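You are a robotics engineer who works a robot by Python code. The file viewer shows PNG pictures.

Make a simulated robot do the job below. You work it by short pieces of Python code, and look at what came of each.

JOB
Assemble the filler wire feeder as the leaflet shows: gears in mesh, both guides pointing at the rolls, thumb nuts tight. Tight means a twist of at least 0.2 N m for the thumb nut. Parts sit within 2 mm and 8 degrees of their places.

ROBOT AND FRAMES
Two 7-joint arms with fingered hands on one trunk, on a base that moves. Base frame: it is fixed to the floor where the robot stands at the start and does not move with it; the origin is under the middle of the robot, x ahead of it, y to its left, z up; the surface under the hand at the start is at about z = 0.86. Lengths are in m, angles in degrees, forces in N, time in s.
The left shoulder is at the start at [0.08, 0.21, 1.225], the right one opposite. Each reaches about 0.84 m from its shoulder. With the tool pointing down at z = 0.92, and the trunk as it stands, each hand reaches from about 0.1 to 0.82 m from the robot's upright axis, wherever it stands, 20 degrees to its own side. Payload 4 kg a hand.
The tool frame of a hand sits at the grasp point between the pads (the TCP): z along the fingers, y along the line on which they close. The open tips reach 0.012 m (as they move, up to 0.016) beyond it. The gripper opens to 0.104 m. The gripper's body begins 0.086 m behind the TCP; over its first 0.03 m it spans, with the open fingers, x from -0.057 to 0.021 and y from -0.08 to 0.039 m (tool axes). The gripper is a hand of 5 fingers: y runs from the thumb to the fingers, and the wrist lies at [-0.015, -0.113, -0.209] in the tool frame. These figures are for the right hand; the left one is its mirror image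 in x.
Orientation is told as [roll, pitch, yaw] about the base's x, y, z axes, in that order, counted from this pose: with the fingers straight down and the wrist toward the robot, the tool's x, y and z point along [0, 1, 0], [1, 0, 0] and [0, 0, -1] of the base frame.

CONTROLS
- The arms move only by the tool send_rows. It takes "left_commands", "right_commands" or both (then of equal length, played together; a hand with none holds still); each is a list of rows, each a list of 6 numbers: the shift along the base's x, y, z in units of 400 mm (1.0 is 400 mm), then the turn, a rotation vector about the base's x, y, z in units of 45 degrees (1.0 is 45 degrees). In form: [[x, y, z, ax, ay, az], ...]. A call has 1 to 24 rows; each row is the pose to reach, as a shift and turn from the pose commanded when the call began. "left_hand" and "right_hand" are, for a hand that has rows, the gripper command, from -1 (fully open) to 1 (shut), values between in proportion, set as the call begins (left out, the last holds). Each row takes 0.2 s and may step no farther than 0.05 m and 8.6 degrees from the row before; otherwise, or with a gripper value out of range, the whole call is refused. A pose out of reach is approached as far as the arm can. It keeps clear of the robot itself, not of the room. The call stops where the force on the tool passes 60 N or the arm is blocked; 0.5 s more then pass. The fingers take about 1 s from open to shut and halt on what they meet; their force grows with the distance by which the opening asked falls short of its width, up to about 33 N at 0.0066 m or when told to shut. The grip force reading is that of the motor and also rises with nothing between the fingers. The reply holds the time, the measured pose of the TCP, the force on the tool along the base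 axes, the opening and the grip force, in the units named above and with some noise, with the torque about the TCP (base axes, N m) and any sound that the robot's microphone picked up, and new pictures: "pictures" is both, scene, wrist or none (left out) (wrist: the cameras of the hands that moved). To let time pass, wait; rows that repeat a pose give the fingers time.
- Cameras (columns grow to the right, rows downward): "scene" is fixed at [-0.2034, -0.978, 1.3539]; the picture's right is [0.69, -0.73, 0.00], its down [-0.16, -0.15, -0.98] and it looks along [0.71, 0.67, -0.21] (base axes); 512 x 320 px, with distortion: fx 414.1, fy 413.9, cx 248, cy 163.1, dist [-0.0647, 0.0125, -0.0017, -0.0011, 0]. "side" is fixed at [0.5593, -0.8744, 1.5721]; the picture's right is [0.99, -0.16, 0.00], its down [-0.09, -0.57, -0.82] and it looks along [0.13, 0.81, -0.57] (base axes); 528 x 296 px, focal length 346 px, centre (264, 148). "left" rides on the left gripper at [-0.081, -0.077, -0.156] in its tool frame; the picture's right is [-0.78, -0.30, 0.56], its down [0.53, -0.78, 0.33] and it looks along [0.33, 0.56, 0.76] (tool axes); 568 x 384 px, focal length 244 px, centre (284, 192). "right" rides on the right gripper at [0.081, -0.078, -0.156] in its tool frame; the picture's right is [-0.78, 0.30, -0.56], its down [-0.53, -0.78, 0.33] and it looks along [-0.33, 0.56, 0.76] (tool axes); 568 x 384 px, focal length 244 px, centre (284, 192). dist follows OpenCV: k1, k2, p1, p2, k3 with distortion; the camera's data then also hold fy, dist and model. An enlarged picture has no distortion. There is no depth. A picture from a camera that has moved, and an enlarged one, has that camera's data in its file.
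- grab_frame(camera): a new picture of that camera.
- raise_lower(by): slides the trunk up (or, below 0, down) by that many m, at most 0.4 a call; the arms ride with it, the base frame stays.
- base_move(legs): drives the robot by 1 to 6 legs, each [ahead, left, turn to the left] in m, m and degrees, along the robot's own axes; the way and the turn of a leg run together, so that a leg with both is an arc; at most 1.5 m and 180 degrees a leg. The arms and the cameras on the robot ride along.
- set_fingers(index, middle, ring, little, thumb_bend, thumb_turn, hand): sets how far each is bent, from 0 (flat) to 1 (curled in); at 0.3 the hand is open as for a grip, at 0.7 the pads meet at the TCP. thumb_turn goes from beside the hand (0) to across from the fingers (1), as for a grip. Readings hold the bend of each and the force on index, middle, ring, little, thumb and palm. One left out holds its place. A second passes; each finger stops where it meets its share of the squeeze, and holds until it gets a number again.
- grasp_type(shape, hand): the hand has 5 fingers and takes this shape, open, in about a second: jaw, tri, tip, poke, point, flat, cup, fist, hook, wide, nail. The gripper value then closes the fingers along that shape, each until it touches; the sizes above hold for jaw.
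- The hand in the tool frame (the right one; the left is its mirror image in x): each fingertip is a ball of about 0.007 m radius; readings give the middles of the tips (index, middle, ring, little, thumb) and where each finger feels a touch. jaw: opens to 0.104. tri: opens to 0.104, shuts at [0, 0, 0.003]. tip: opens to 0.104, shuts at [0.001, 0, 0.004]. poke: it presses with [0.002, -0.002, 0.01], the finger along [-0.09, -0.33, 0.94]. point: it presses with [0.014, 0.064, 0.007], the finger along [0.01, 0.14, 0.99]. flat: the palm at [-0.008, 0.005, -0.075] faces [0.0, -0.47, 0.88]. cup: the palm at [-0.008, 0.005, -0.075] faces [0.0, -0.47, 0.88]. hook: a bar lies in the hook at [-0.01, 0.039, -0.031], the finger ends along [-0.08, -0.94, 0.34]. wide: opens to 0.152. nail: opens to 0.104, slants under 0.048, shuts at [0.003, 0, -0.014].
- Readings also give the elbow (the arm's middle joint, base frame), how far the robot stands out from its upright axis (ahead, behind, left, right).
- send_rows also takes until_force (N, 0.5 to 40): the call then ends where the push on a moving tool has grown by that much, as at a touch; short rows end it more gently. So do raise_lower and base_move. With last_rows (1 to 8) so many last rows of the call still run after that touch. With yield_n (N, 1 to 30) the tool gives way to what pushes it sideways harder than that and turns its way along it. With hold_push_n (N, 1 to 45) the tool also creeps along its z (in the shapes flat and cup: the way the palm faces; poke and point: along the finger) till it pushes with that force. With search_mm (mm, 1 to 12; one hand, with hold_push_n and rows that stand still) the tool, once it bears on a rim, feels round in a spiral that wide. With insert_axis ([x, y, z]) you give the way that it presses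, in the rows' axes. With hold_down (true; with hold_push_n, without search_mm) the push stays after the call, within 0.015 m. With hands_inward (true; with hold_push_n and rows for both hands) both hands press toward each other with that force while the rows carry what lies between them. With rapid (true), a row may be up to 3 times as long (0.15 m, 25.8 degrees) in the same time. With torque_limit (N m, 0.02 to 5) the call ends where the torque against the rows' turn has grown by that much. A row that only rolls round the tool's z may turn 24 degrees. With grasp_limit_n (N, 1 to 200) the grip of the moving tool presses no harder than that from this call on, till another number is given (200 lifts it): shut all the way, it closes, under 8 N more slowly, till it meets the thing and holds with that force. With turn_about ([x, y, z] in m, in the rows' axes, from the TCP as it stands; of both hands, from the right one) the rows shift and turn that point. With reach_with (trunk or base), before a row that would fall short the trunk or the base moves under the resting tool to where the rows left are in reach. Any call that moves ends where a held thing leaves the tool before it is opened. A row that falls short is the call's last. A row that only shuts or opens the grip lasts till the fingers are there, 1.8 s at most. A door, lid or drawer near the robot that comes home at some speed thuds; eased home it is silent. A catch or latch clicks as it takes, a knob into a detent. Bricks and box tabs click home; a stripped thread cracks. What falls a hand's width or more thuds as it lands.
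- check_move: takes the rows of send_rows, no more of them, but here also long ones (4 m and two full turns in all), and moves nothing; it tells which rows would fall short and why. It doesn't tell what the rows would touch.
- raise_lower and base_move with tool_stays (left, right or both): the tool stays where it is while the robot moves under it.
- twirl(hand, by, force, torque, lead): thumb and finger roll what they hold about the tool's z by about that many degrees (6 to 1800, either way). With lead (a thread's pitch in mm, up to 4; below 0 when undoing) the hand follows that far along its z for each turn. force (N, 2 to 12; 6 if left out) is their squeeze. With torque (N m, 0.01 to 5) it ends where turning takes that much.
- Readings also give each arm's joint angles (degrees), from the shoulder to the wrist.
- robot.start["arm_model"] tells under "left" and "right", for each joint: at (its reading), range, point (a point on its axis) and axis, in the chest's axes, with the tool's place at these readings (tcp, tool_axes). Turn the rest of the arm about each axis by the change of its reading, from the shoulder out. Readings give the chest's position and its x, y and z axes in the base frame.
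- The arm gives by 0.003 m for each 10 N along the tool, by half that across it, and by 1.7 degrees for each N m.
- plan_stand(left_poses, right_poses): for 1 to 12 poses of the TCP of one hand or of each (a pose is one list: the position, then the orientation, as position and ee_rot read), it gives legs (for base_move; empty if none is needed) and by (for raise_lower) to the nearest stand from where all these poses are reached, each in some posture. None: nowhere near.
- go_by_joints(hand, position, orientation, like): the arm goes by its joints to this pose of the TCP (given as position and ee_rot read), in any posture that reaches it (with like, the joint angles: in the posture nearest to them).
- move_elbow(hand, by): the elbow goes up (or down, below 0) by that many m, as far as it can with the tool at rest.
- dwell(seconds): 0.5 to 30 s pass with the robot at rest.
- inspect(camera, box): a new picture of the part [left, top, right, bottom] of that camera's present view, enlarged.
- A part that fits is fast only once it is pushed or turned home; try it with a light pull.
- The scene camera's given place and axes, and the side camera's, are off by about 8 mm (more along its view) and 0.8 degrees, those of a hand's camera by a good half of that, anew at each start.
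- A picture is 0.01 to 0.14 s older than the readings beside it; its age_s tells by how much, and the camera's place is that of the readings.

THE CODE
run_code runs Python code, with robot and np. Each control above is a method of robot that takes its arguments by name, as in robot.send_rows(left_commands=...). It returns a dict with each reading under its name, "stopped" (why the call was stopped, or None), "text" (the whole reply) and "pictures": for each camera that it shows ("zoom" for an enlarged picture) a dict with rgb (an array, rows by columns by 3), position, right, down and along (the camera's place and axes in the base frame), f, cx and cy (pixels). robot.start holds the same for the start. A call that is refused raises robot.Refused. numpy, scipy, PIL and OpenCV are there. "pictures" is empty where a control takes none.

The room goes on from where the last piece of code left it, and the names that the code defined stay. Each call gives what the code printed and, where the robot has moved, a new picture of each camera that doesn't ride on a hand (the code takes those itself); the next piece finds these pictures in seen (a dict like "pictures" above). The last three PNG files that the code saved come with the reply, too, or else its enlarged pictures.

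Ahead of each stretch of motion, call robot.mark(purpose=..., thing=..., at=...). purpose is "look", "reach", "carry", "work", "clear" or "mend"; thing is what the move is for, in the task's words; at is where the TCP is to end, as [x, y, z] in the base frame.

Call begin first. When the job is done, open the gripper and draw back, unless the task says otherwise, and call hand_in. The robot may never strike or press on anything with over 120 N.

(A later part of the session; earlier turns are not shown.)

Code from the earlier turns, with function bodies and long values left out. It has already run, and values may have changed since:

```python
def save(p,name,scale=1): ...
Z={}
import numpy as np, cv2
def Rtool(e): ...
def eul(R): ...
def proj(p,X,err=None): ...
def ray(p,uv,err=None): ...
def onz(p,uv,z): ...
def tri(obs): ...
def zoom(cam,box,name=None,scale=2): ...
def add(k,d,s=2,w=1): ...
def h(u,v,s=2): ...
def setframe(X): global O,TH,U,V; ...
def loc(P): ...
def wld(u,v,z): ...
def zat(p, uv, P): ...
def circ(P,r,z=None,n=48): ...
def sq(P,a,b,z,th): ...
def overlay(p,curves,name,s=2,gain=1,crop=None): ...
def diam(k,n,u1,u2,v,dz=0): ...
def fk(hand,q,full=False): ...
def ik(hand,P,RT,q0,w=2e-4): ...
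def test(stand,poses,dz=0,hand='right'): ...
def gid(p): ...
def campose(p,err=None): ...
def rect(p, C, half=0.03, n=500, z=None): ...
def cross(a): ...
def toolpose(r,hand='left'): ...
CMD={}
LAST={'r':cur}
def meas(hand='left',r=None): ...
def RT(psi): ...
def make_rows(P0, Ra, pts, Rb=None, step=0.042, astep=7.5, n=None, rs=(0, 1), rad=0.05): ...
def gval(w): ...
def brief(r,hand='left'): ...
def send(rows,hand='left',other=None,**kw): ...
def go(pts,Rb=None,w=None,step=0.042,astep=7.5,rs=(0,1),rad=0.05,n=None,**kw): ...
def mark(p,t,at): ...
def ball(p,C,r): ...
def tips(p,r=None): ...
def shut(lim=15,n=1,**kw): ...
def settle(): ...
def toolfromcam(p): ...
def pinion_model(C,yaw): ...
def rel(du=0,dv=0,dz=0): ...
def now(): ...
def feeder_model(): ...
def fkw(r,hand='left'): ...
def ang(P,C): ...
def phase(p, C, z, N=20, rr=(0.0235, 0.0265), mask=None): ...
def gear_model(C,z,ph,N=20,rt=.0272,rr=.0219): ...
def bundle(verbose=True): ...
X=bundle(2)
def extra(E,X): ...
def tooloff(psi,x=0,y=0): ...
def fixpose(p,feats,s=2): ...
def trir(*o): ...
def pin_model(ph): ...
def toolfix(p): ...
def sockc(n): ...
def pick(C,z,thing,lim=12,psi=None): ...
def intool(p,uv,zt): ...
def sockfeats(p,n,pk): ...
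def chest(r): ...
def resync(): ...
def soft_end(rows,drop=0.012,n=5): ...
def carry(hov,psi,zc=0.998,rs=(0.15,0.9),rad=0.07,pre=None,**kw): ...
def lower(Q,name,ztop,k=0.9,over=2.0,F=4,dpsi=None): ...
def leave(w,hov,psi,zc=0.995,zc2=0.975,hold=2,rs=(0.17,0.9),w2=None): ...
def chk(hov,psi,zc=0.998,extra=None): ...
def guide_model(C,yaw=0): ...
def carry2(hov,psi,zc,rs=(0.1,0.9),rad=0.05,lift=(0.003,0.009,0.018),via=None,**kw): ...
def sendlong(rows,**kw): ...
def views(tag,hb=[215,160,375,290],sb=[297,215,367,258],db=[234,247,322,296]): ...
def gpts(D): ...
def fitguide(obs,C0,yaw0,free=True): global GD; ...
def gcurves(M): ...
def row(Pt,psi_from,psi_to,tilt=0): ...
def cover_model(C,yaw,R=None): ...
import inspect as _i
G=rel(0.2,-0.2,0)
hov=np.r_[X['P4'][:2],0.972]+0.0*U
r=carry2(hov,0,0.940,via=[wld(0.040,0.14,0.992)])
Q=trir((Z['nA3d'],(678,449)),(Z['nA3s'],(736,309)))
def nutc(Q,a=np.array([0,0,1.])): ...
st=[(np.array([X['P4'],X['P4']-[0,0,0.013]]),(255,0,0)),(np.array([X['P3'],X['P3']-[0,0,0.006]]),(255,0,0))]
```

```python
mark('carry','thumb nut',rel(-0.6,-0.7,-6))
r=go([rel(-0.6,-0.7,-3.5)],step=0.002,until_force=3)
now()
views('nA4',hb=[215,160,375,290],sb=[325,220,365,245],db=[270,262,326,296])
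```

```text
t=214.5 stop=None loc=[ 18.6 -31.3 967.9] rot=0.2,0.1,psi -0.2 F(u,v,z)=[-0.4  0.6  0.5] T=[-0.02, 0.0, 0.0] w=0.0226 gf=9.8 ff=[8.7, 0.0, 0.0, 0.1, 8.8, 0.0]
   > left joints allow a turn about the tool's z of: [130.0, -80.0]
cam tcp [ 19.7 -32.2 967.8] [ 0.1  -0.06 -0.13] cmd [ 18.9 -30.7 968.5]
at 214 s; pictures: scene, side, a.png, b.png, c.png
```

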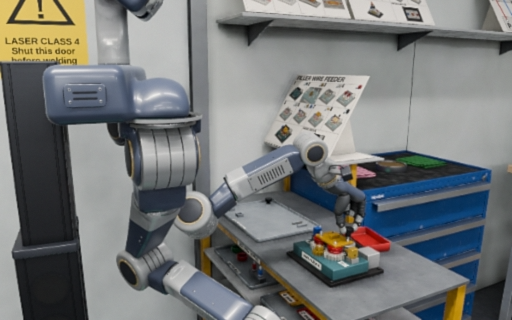

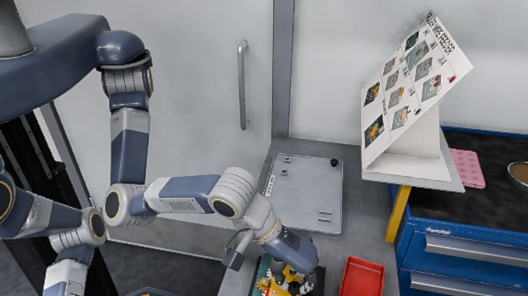

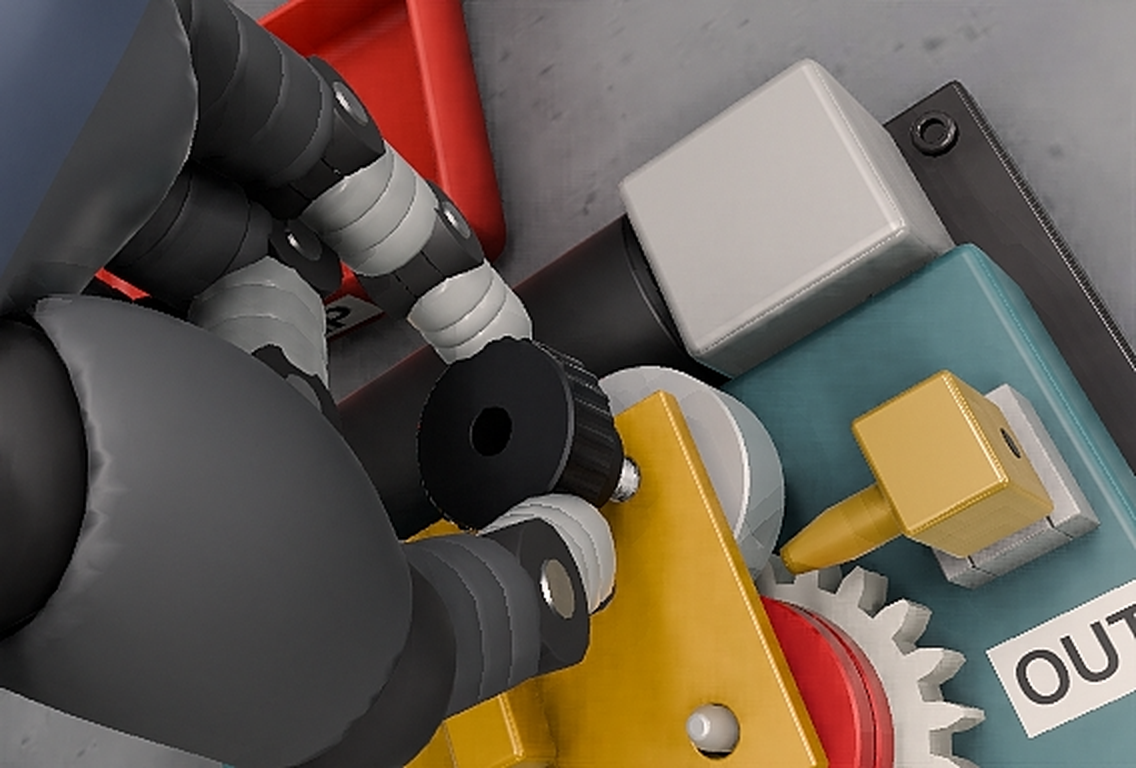

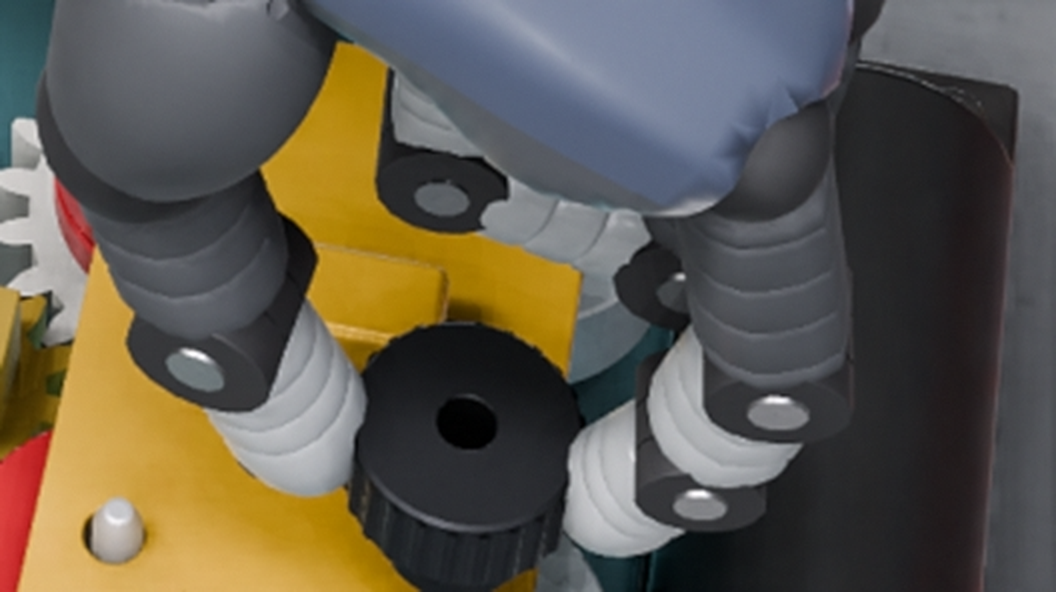

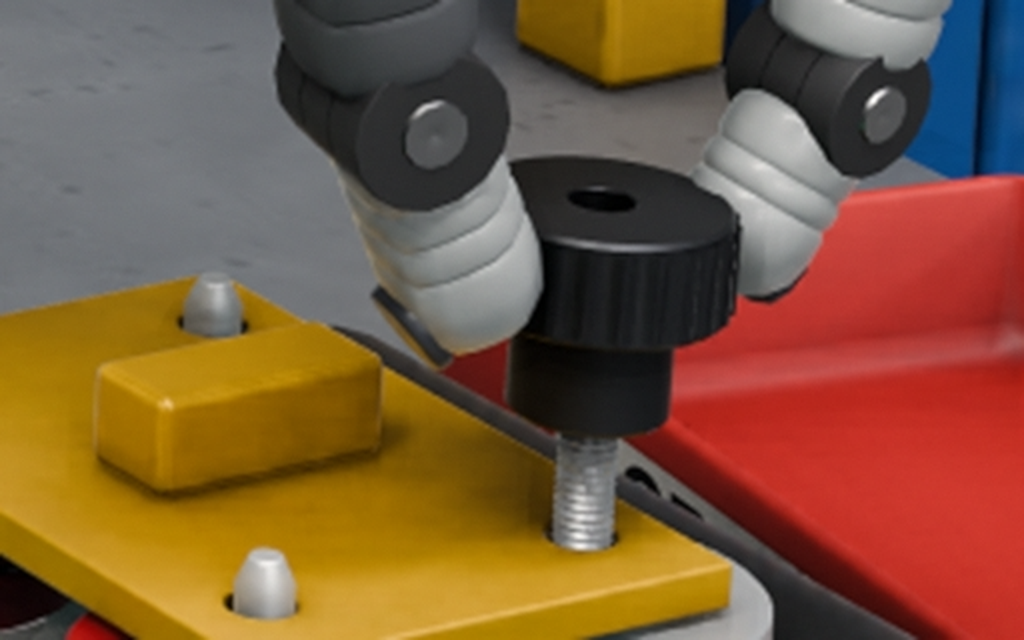

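```python
Q=trir((Z['nA4d'],(467,421)),(Z['nA4s'],(603,199)))
d=(loc(X['P4'])-loc(Q))*1000; print(d)
assert np.hypot(d[0],d[1])<1.2
r=go([rel(0.5*d[0],0.5*d[1],-1),rel(0.5*d[0],0.5*d[1],-15)],step=0.0015,rad=0.0005,until_force=3)
now(); print(r['left_fingertips'])
views('nA5',hb=[215,160,375,290],sb=[325,220,365,245],db=[270,262,326,296])
```

```text
tri [ 19.7 -30.4 968.1] [array([0.1, 0.3]), array([-0.3, -0.2])]
[ -0.2767   0.443  -22.8169]
t=216.8 stop=stopped in row 9 (left hand): the force on the tool changed by as much as was asked; the commanded pose now lies on the row's line, as far along as the tool got loc=[ 17.7 -30.5 958.2] rot=0.2,-0.1,psi -0.2 F(u,v,z)=[ 3.6 -1.4  0.5] T=[-0.03, -0.08, 0.0] w=0.0226 gf=9.8 ff=[10.4, 0.0, 0.1, 0.1, 7.7, 0.0]
   > left joints allow a turn about the tool's z of: [130.0, -80.0]
   > stopped in row 9 (left hand): the force on the tool changed by as much as was asked; the commanded pose now lies on the row's line, as far along as the tool got
cam tcp [ 17.8 -30.8 960.3] [ 0.14 -0.07 -0.16] cmd [ 17.7 -30.5 958.2]
[[0.0, 0.0199, 0.004], [0.0087, -0.0021, -0.0596], [0.0249, -0.0048, -0.0642], [0.0373, -0.0063, -0.0711], [-0.0004, -0.0152, 0.0013]]
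at 217 s; pictures: scene, side, a.png, b.png, c.png
```

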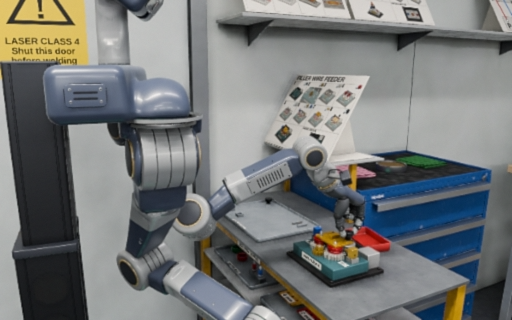

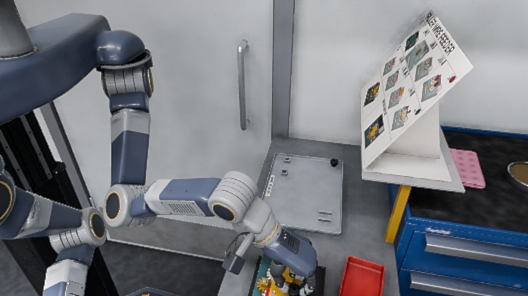

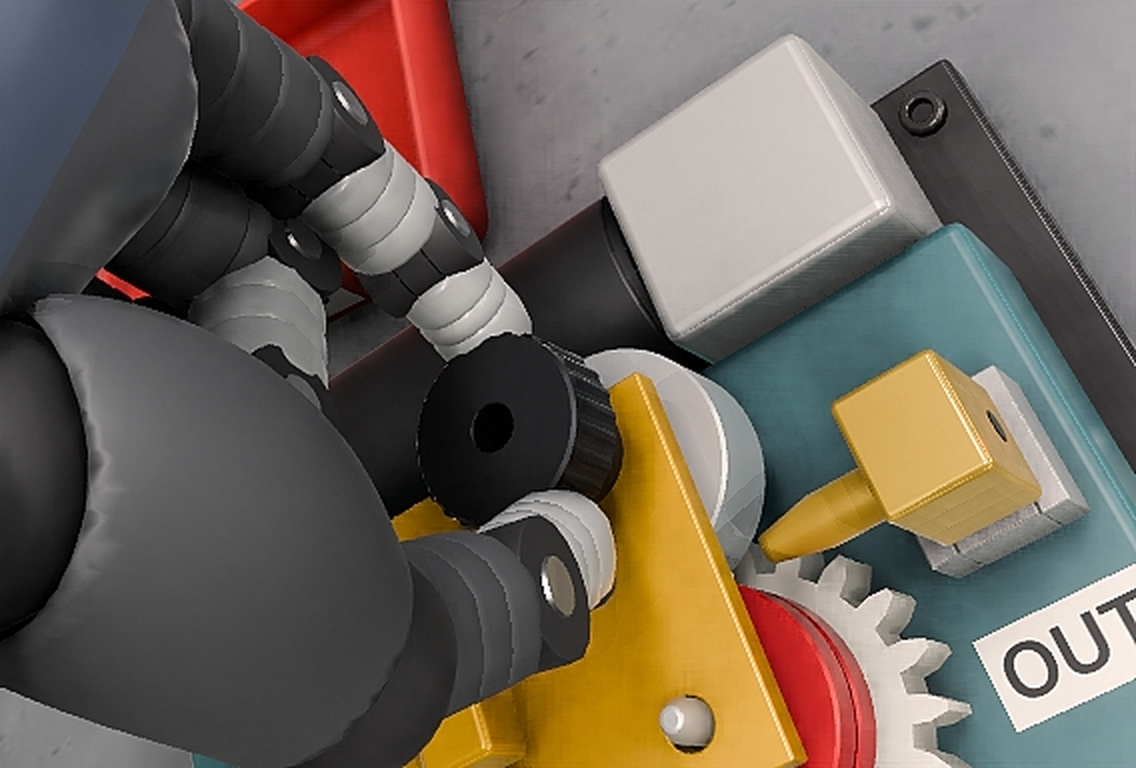

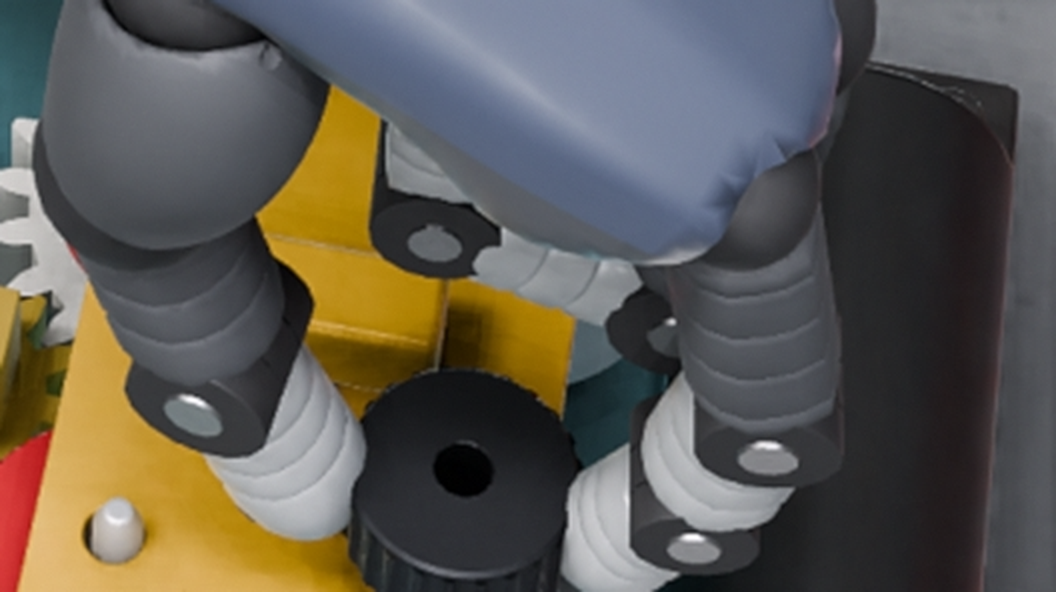

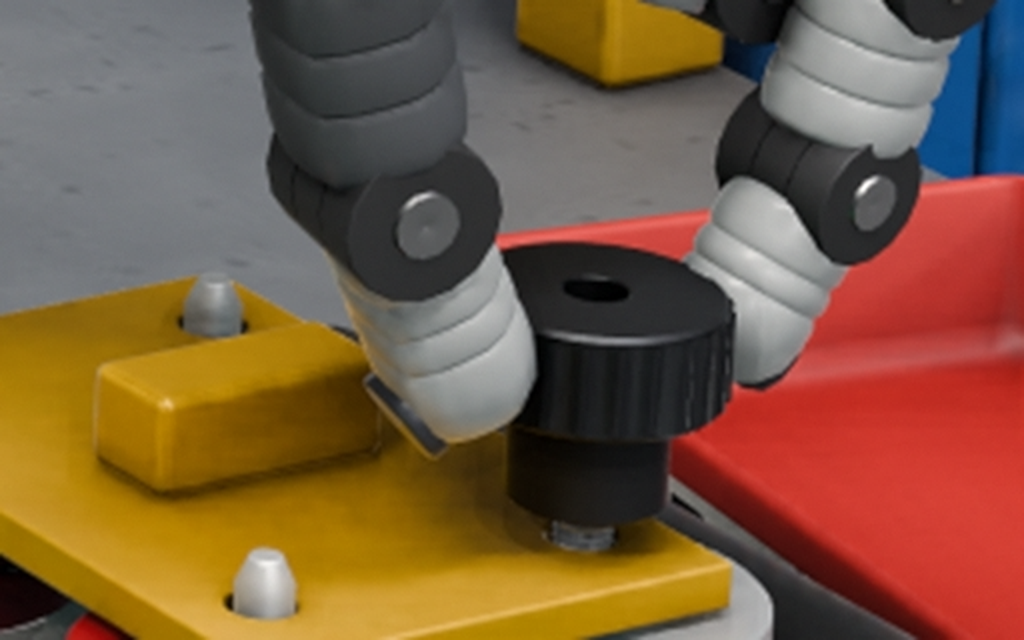

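```python
Q=trir((Z['nA5d'],(463,468)),(Z['nA5s'],(597,288)))
CMD['left']=(wld(0.0178,-0.0306,0.9593),CMD['left'][1])
r=go([rel(1.4,-0.4,-0.5),rel(1.4,-0.4,-6.5)],step=0.0012,rad=0.0003,until_force=5)
now(); print(r['left_fingertips'])
views('nA6',hb=[215,160,375,290],sb=[325,220,365,245],db=[270,262,326,296])
```

```text
tri [ 19.8 -30.2 958.7] [array([0.2, 0.5]), array([-0.5, -0.3])]
t=219.0 stop=stopped in row 8 (left hand): the force on the tool changed by as much as was asked; the commanded pose now lies on the row's line, as far along as the tool got loc=[ 19.7 -29.5 958.3] rot=0.2,0.0,psi -0.2 F(u,v,z)=[-0.2 -2.1  1.4] T=[0.01, 0.01, 0.0] w=0.0208 gf=10.0 ff=[9.0, 0.0, 0.0, 0.1, 9.3, 0.0]
   > left joints allow a turn about the tool's z of: [130.0, -80.0]
   > stopped in row 8 (left hand): the force on the tool changed by as much as was asked; the commanded pose now lies on the row's line, as far along as the tool got
cam tcp [ 19.4 -30.6 958.5] [ 0.15  0.01 -0.19] cmd [ 19.7 -29.5 958.3]
[[0.0, 0.0199, 0.004], [0.0087, -0.0021, -0.0596], [0.0253, -0.0042, -0.0655], [0.0373, -0.0063, -0.0711], [0.0013, -0.0158, 0.0033]]
at 219 s; pictures: scene, side, a.png, b.png, c.png
```

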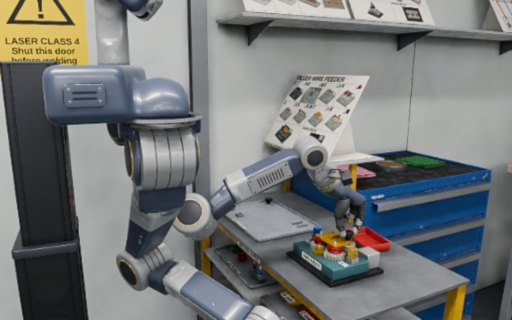

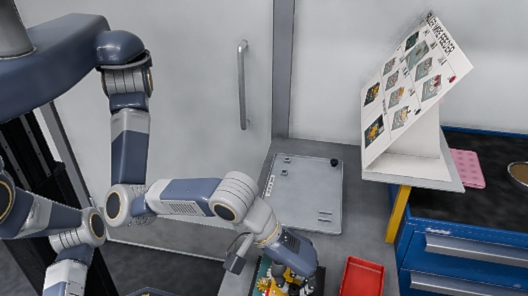

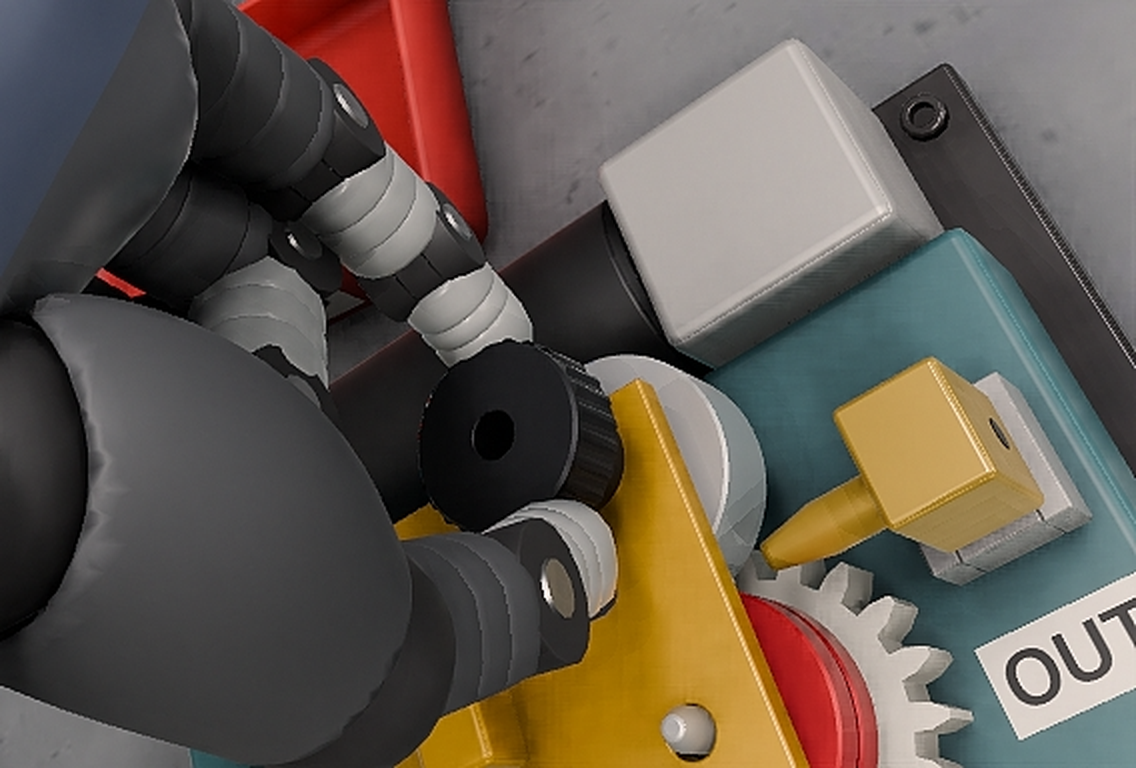

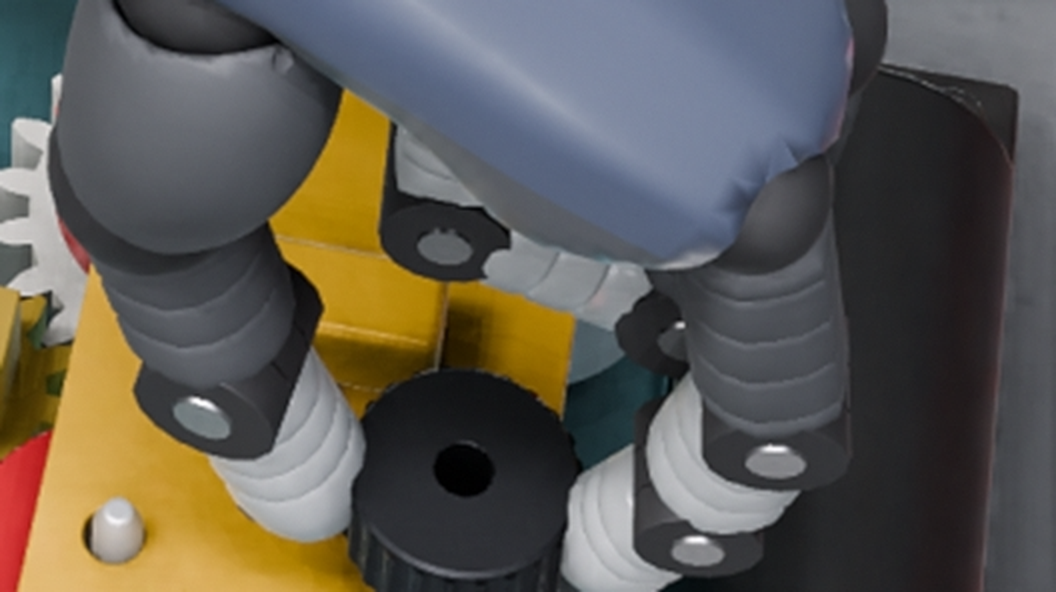

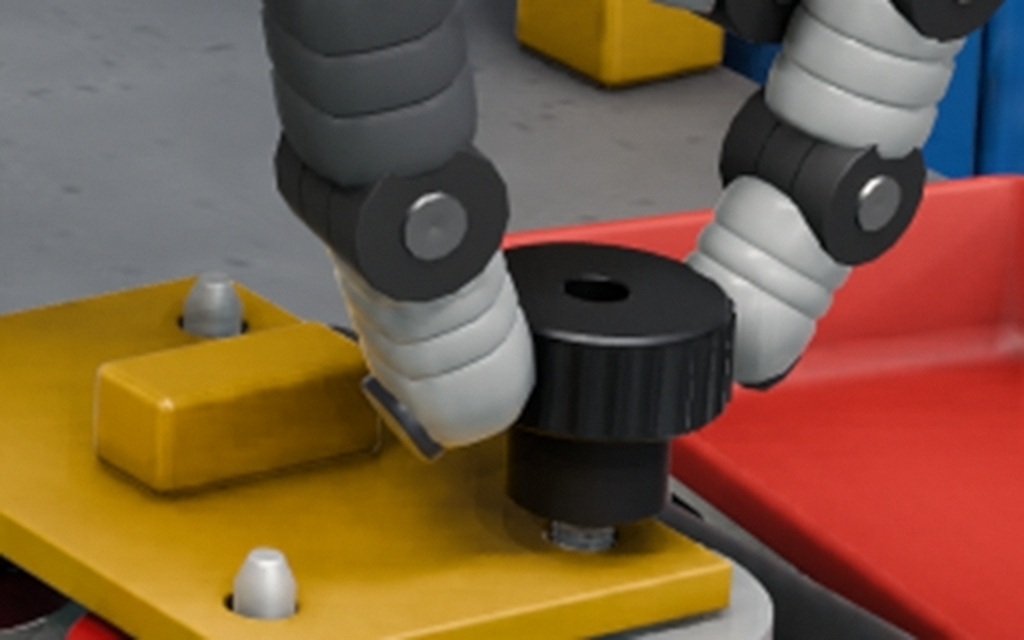

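```python
mark('work','thumb nut',wld(0.0195,-0.0305,0.954))
r=robot.twirl(hand='left',by=720,force=8,torque=0.3,lead=1.0); LAST['r']=r
brief(r); print(r['left_fingertips']); now()
views('nA7',hb=[215,160,375,290],sb=[325,220,365,245],db=[270,262,326,296])
```

```text
t=260.8 stop=None loc=[ 21.  -30.4 956. ] rot=0.2,0.0,psi -0.2 F(u,v,z)=[0.1 0.9 0.1] T=[-0.01, 0.0, 0.0] w=0.0298 gf=0.1 ff=[0.0, 0.1, 0.1, 0.0, 0.0, 0.1]
   > fingers rolled: 722.0
   > strokes: 21
[[-0.0013, 0.0227, 0.0044], [0.009, -0.0031, -0.0504], [0.0253, -0.0055, -0.0592], [0.0368, -0.0073, -0.0648], [0.0013, -0.0211, 0.0028]]
cam tcp [ 18.9 -30.5 955.9] [ 0.14 -0.04 -0.14] cmd [ 19.7 -29.5 958.3]
at 261 s; pictures: scene, side, a.png, b.png, c.png
```

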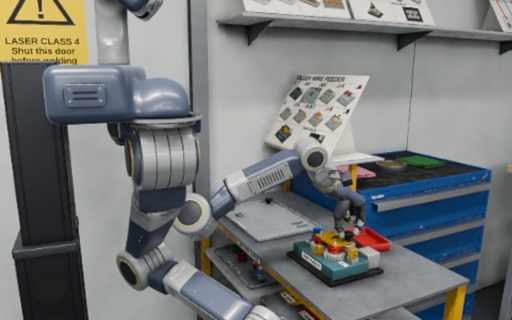

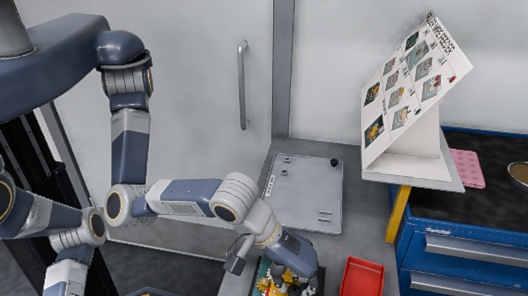

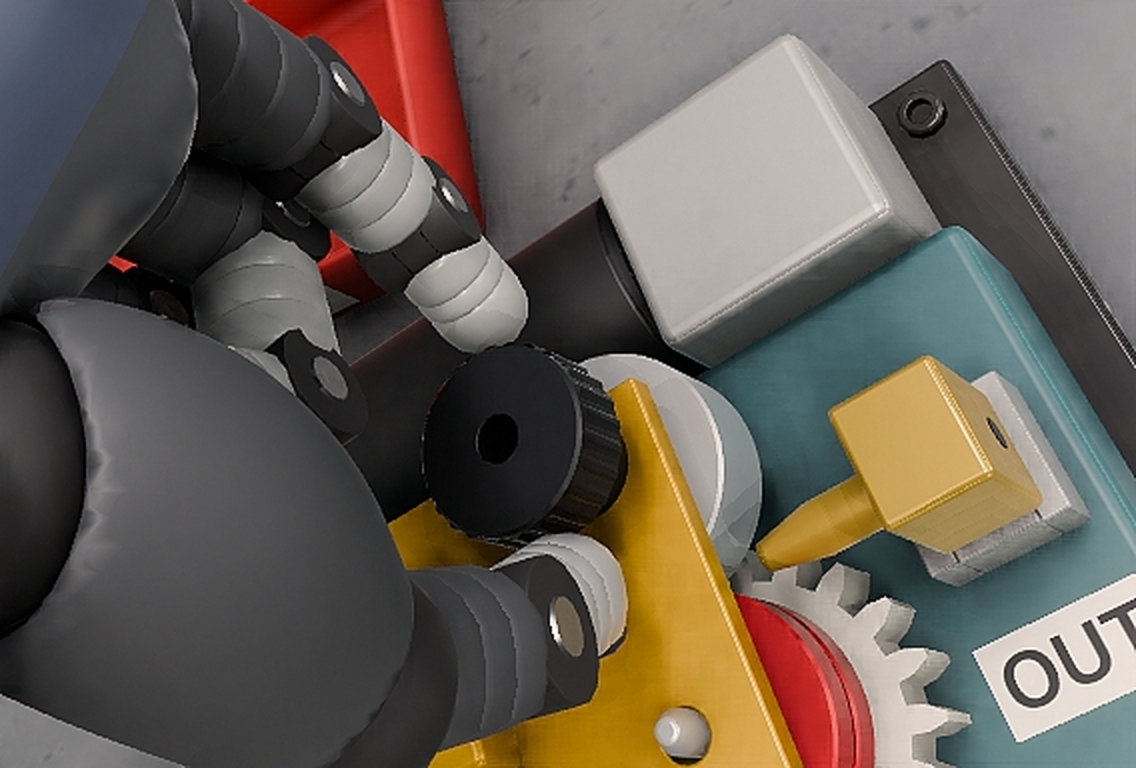

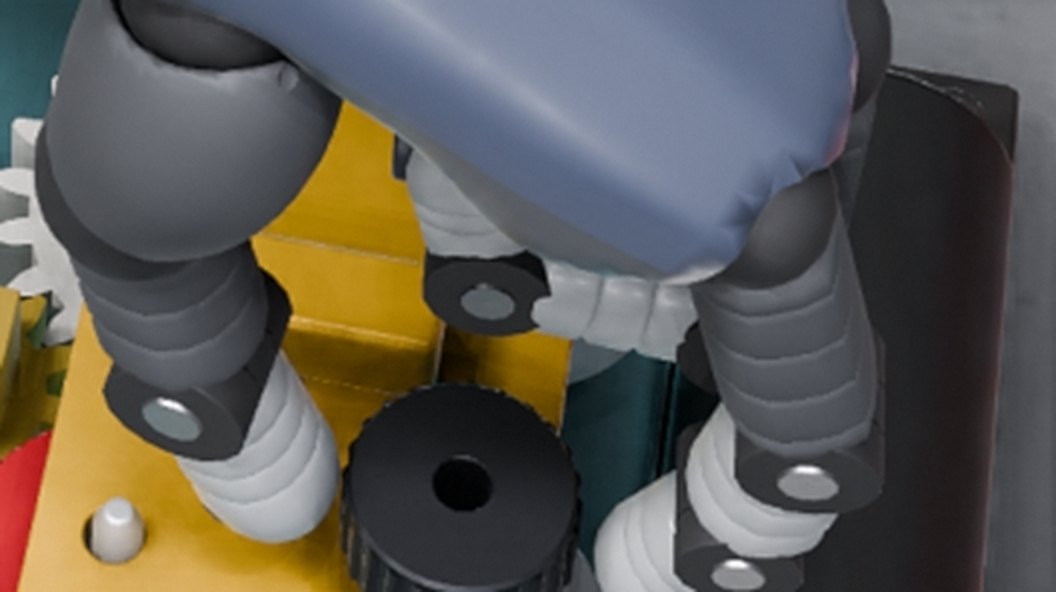

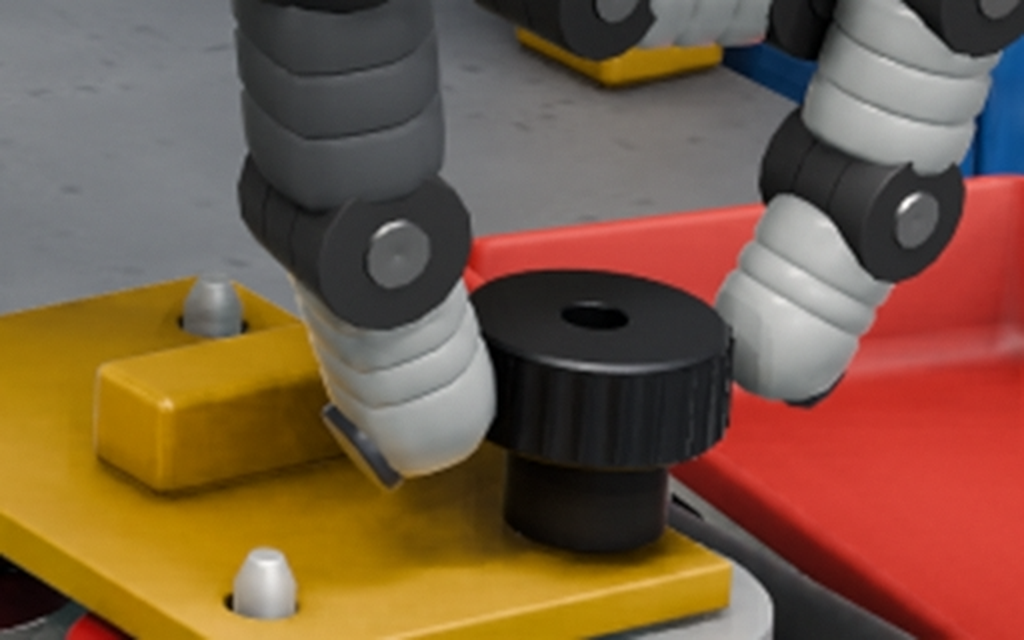

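```python
Q=trir((Z['nA7d'],(462,482)),(Z['nA7s'],(595,315)))
r=robot.twirl(hand='left',by=720,force=8,torque=0.3,lead=1.5); LAST['r']=r
brief(r); print(r['left_fingertips']); now()
views('nA8',hb=[215,160,375,290],sb=[325,220,365,245],db=[270,262,326,296])
```

```text
tri [ 19.8 -30.1 955.8] [array([0.2, 0.5]), array([-0.5, -0.3])]
t=310.8 stop=None loc=[ 20.4 -30.3 954.2] rot=0.2,0.0,psi -0.2 F(u,v,z)=[ 0.1 -0.2  0.4] T=[-0.01, 0.0, 0.01] w=0.0301 gf=0.0 ff=[0.0, 0.0, 0.1, 0.0, 0.0, 0.1]
   > fingers rolled: 719.0
   > strokes: 24
[[0.0001, 0.0233, 0.0036], [0.0078, -0.0036, -0.0507], [0.0249, -0.0063, -0.0595], [0.0363, -0.0065, -0.0661], [-0.0004, -0.0223, 0.0028]]
cam tcp [ 19.2 -31.2 953.4] [ 0.07 -0.06 -0.08] cmd [ 19.7 -29.5 958.3]
at 311 s; pictures: scene, side, a.png, b.png, c.png
```

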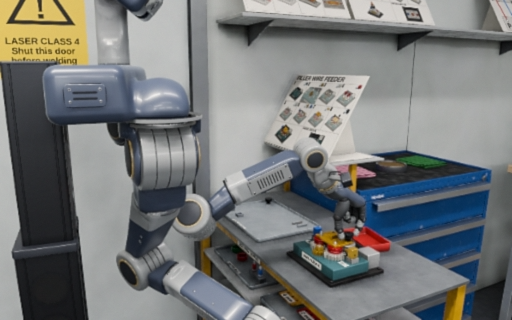

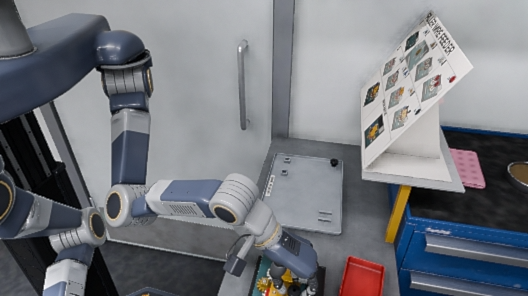

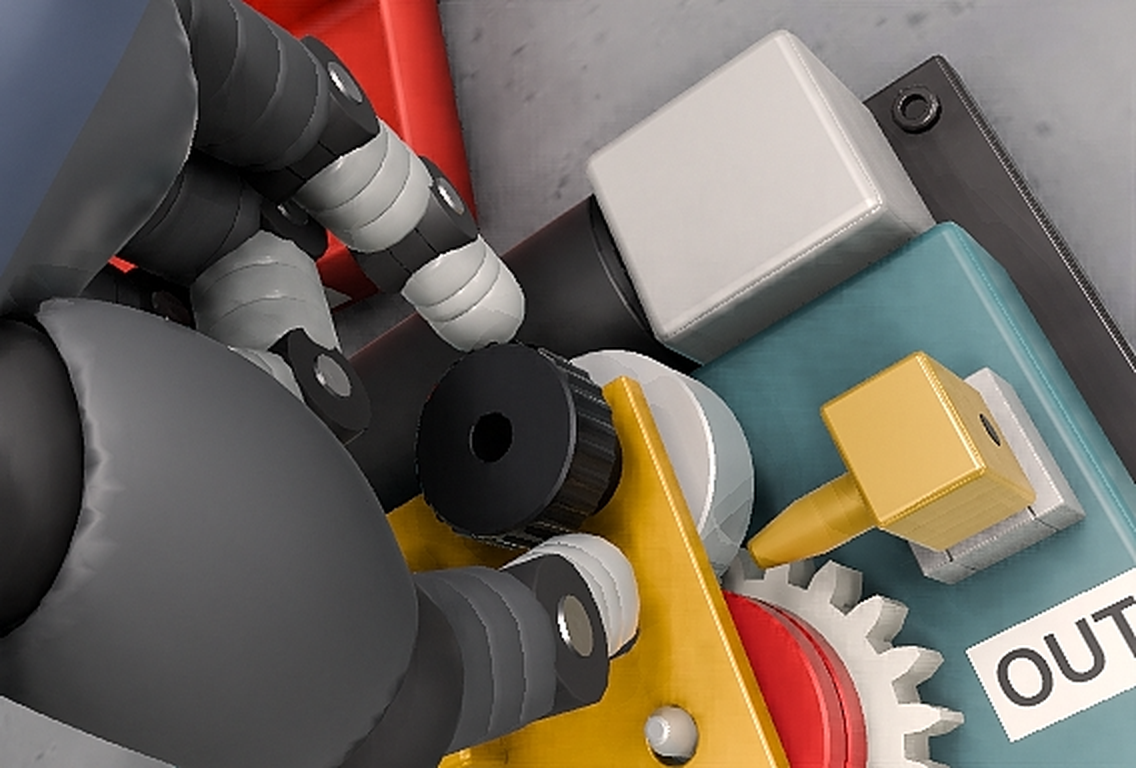

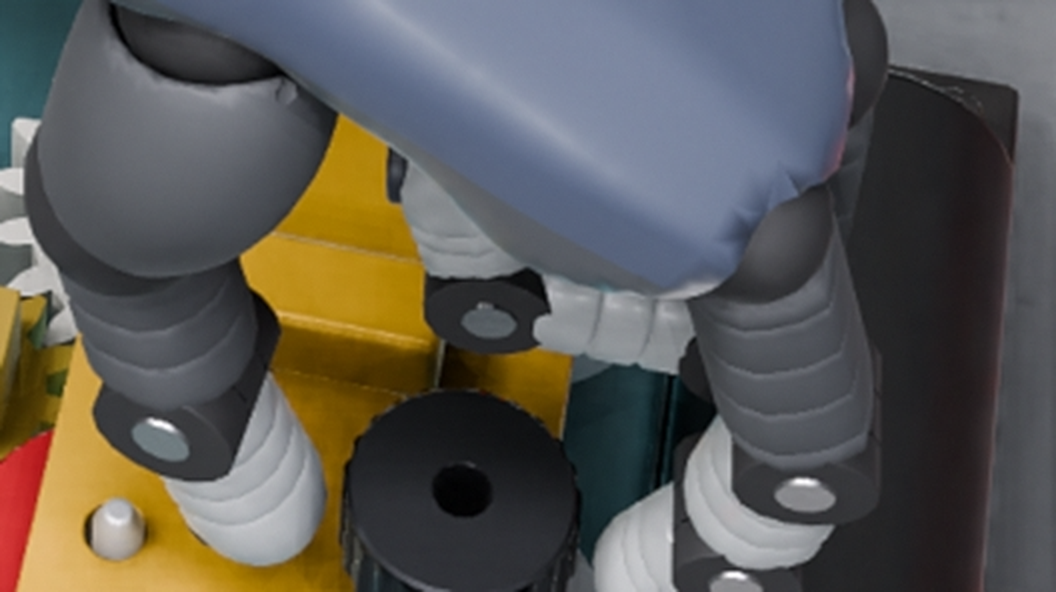

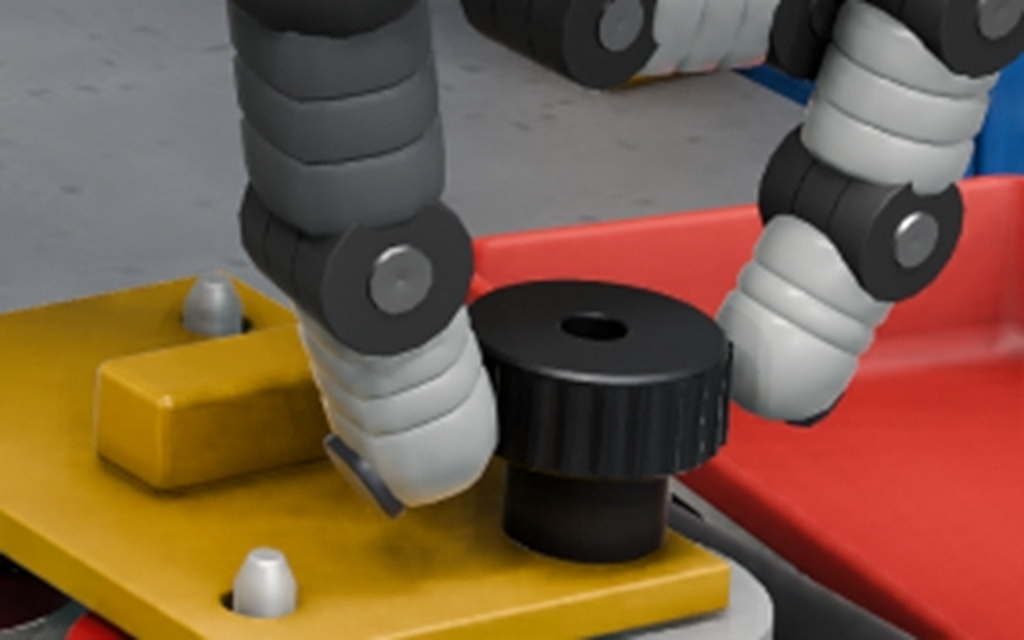

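```python
Q=trir((Z['nA8d'],(462,489)),(Z['nA8s'],(594,326)))
CMD['left']=(wld(0.0196,-0.0306,0.9537),CMD['left'][1])
mark('work','thumb nut',CMD['left'][0])
r=shut(20); print(r['left_fingertips'],r['left_touch'])
f=np.array(r['left_fingertips']); off=tooloff(0,(f[0,0]+f[4,0])*500,(f[0,1]+f[4,1])*500); print(off)
rows=[[0,0,0,0,0,-1.5*(i+1)/45] for i in range(24)]
r=send(rows,torque_limit=0.3,turn_about=[float(off[0]),float(off[1]),0.0])
print(r['text'])
views('nA9',hb=[215,160,375,290],sb=[325,220,365,245],db=[270,262,326,296])
```

```text
tri [ 19.8 -30.1 954.6] [array([0.1, 0.2]), array([-0.2, -0.1])]
t=312.1 stop=None loc=[ 19.6 -30.2 953.6] rot=0.2,0.0,psi -0.1 F(u,v,z)=[-1.3  1.5  0.4] T=[0.0, -0.03, 0.06] w=0.0216 gf=19.6 ff=[17.0, 0.0, 0.0, 0.0, 18.0, 0.0]
   > left joints allow a turn about the tool's z of: [130.0, -80.0]
[[-0.0021, 0.0177, 0.0041], [0.0079, -0.0044, -0.0537], [0.0248, -0.0081, -0.0601], [0.0361, -0.0079, -0.0661], [-0.0013, -0.0165, 0.0025]] [[-0.0025, 0.0143, 0.0045], None, None, None, [-0.0007, -0.0112, 0.0023]]
[-0.0001 -0.0018  0.    ]
t=317.4 stop=None loc=[ 22.1 -37.1 954.4] rot=0.1,0.3,psi -36.5 F(u,v,z)=[  2.1 -11.7   0.2] T=[-0.01, 0.02, -0.01] w=0.005 gf=19.5 ff=[19.8, 0.0, 0.1, 0.0, 0.0, 0.1]
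   > left joints allow a turn about the tool's z of: [90.0, -120.0]
time: 317.4
left_position: [0.675, -0.5084, 0.9544]
left_ee_rot: [0.1, 0.3, -57.7]
left_contact_force: [-2.3, -11.7, 0.2]
left_wrist_torque: [-0.01, 0.02, -0.01]
left_grip_width: 0.005
left_grip_force: 19.5
left_shape: tip
left_bend: [0.68, 0.95, 0.97, 0.99, 0.76, 0.99]
left_finger forces: [19.8, 0.0, 0.1, 0.0, 0.0, 0.1]
left_fingertips: [[-0.0014, 0.0101, 0.0023], [0.0085, -0.0035, -0.0509], [0.0245, -0.0075, -0.059], [0.0356, -0.0079, -0.0648], [-0.0095, 0.0069, -0.0016]]
left_touch: [[-0.0017, 0.0092, 0.0016], -, -, -, -]
left_joint angles: [-53.5, 52.5, 45.6, 77.9, -21.3, -81.5, -26.7]
left_elbow: [0.3846, -0.2817, 1.0276]
right_position: [0.336, -0.6593, 0.7217]
right_ee_rot: [-0.1, 0.1, -46.3]
right_contact_force: [0.5, 0.2, 0.0]
right_wrist_torque: [0.01, -0.01, 0.02]
right_grip_width: 0.1036
right_grip_force: 0.2
right_shape: jaw
right_bend: [0.3, 0.3, 0.3, 0.3, 0.3, 0.97]
right_finger forces: [0.0, 0.1, 0.0, 0.0, 0.0, 0.0]
right_fingertips: [[0.0059, 0.0581, 0.003], [-0.0112, 0.0593, 0.0042], [-0.0287, 0.0596, 0.0001], [-0.0431, 0.0566, -0.0185], [0.0006, -0.0596, 0.0018]]
right_joint angles: [86.7, -28.8, -27.2, 105.4, 15.2, -52.5, -50.9]
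right_elbow: [0.2255, -0.289, 0.9673]
left joints allow a turn about the tool's z of: [90.0, -120.0]
trunk travel left (down, up): [-0.597, 0.243]
robot x, y, heading: [0.1911, -0.2163, -25.2]
stands out: [0.616, 0.27, 0.297, 0.412]
chest position: [0.1932, -0.2178, 1.2213]
chest axes: [[0.9058, -0.4238, -0.003], [0.4238, 0.9058, 0.0031], [0.0014, -0.0041, 1.0]]
at 317 s; pictures: scene, side, a.png, b.png, c.png
```

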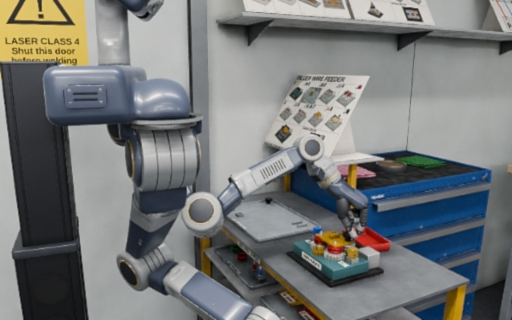

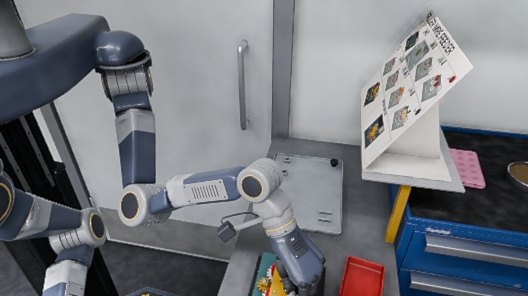

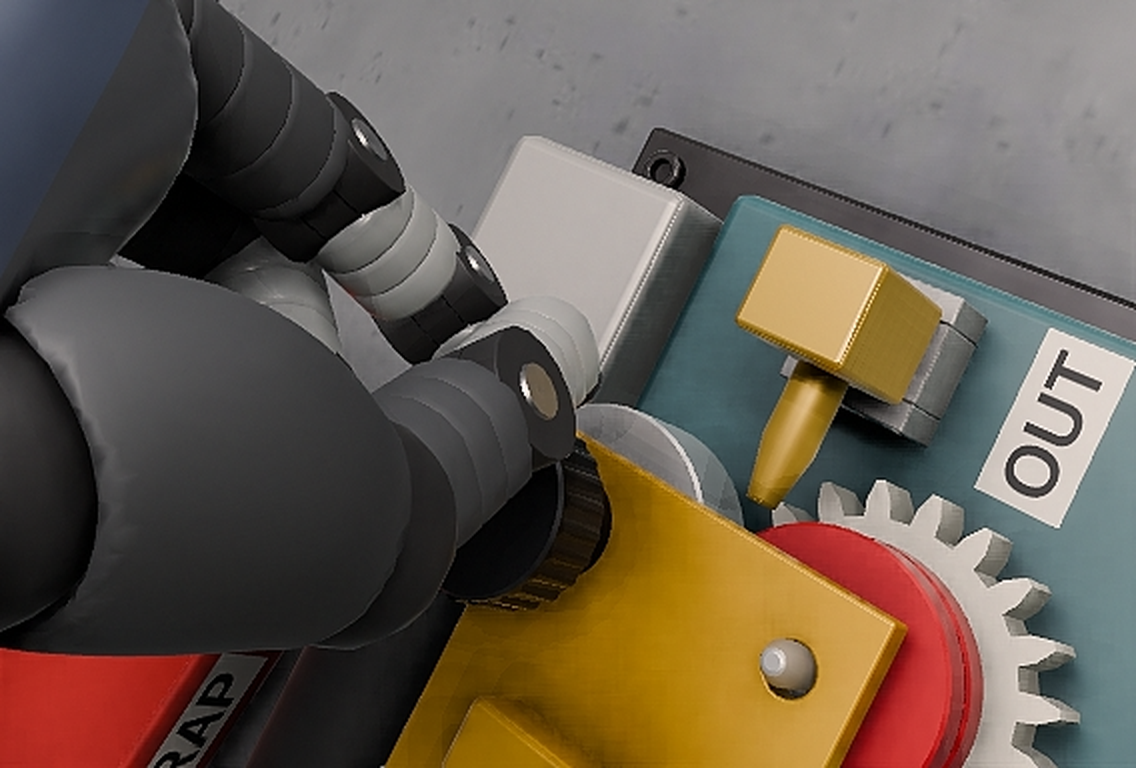

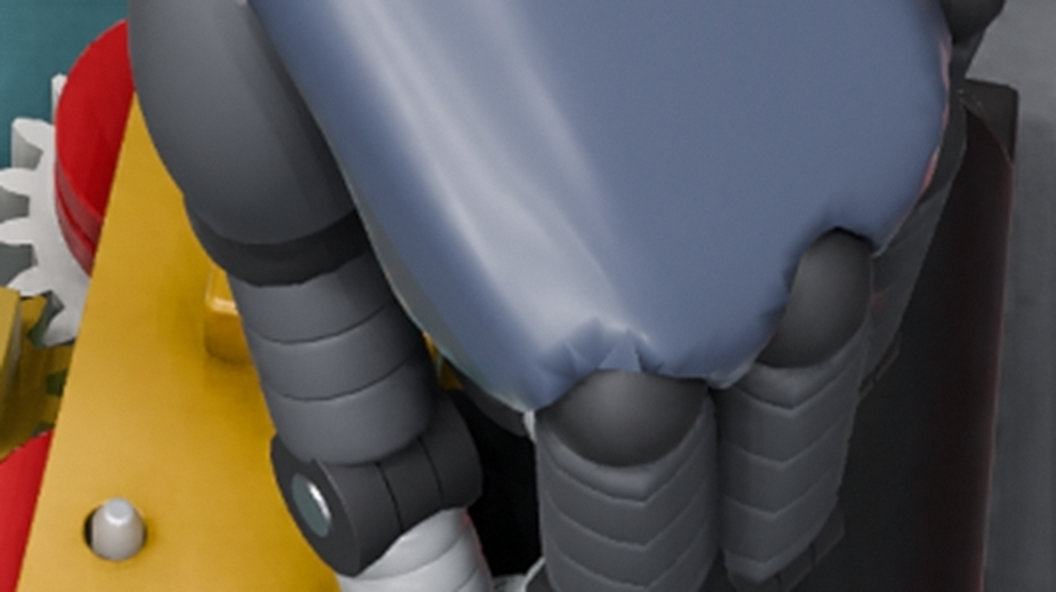

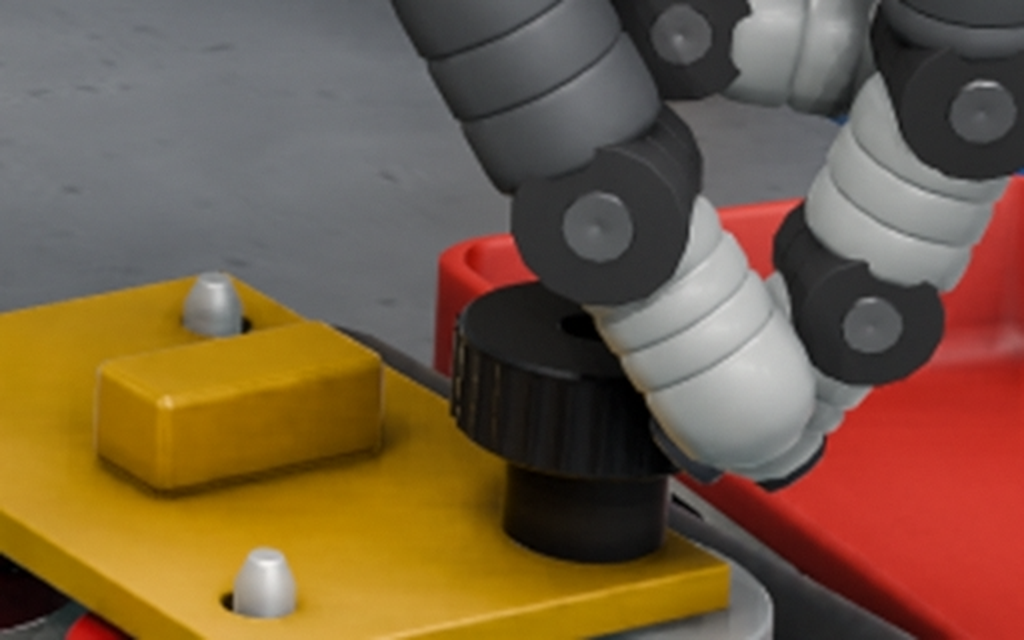

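```python
for i in range(3): now()
print(np.round(eul(CMD['left'][1])-[0,0,TH],1))
Z['m1s']=zoom('scene',[295,200,375,260],'c.png')
Z['m1']=zoom('left',[150,100,450,330],'a.png')
```

```text
cam tcp [ 21.3 -37.9 955.1] [  0.14   0.11 -36.54] cmd [ 19.6 -30.6 953.7]
cam tcp [ 21.3 -37.9 955.1] [  0.14   0.11 -36.54] cmd [ 19.6 -30.6 953.7]
cam tcp [ 21.3 -37.9 955.1] [  0.14   0.11 -36.54] cmd [ 19.6 -30.6 953.7]
[  0.2   0.  -36.2]
at 317 s; pictures: c.png, a.png
```

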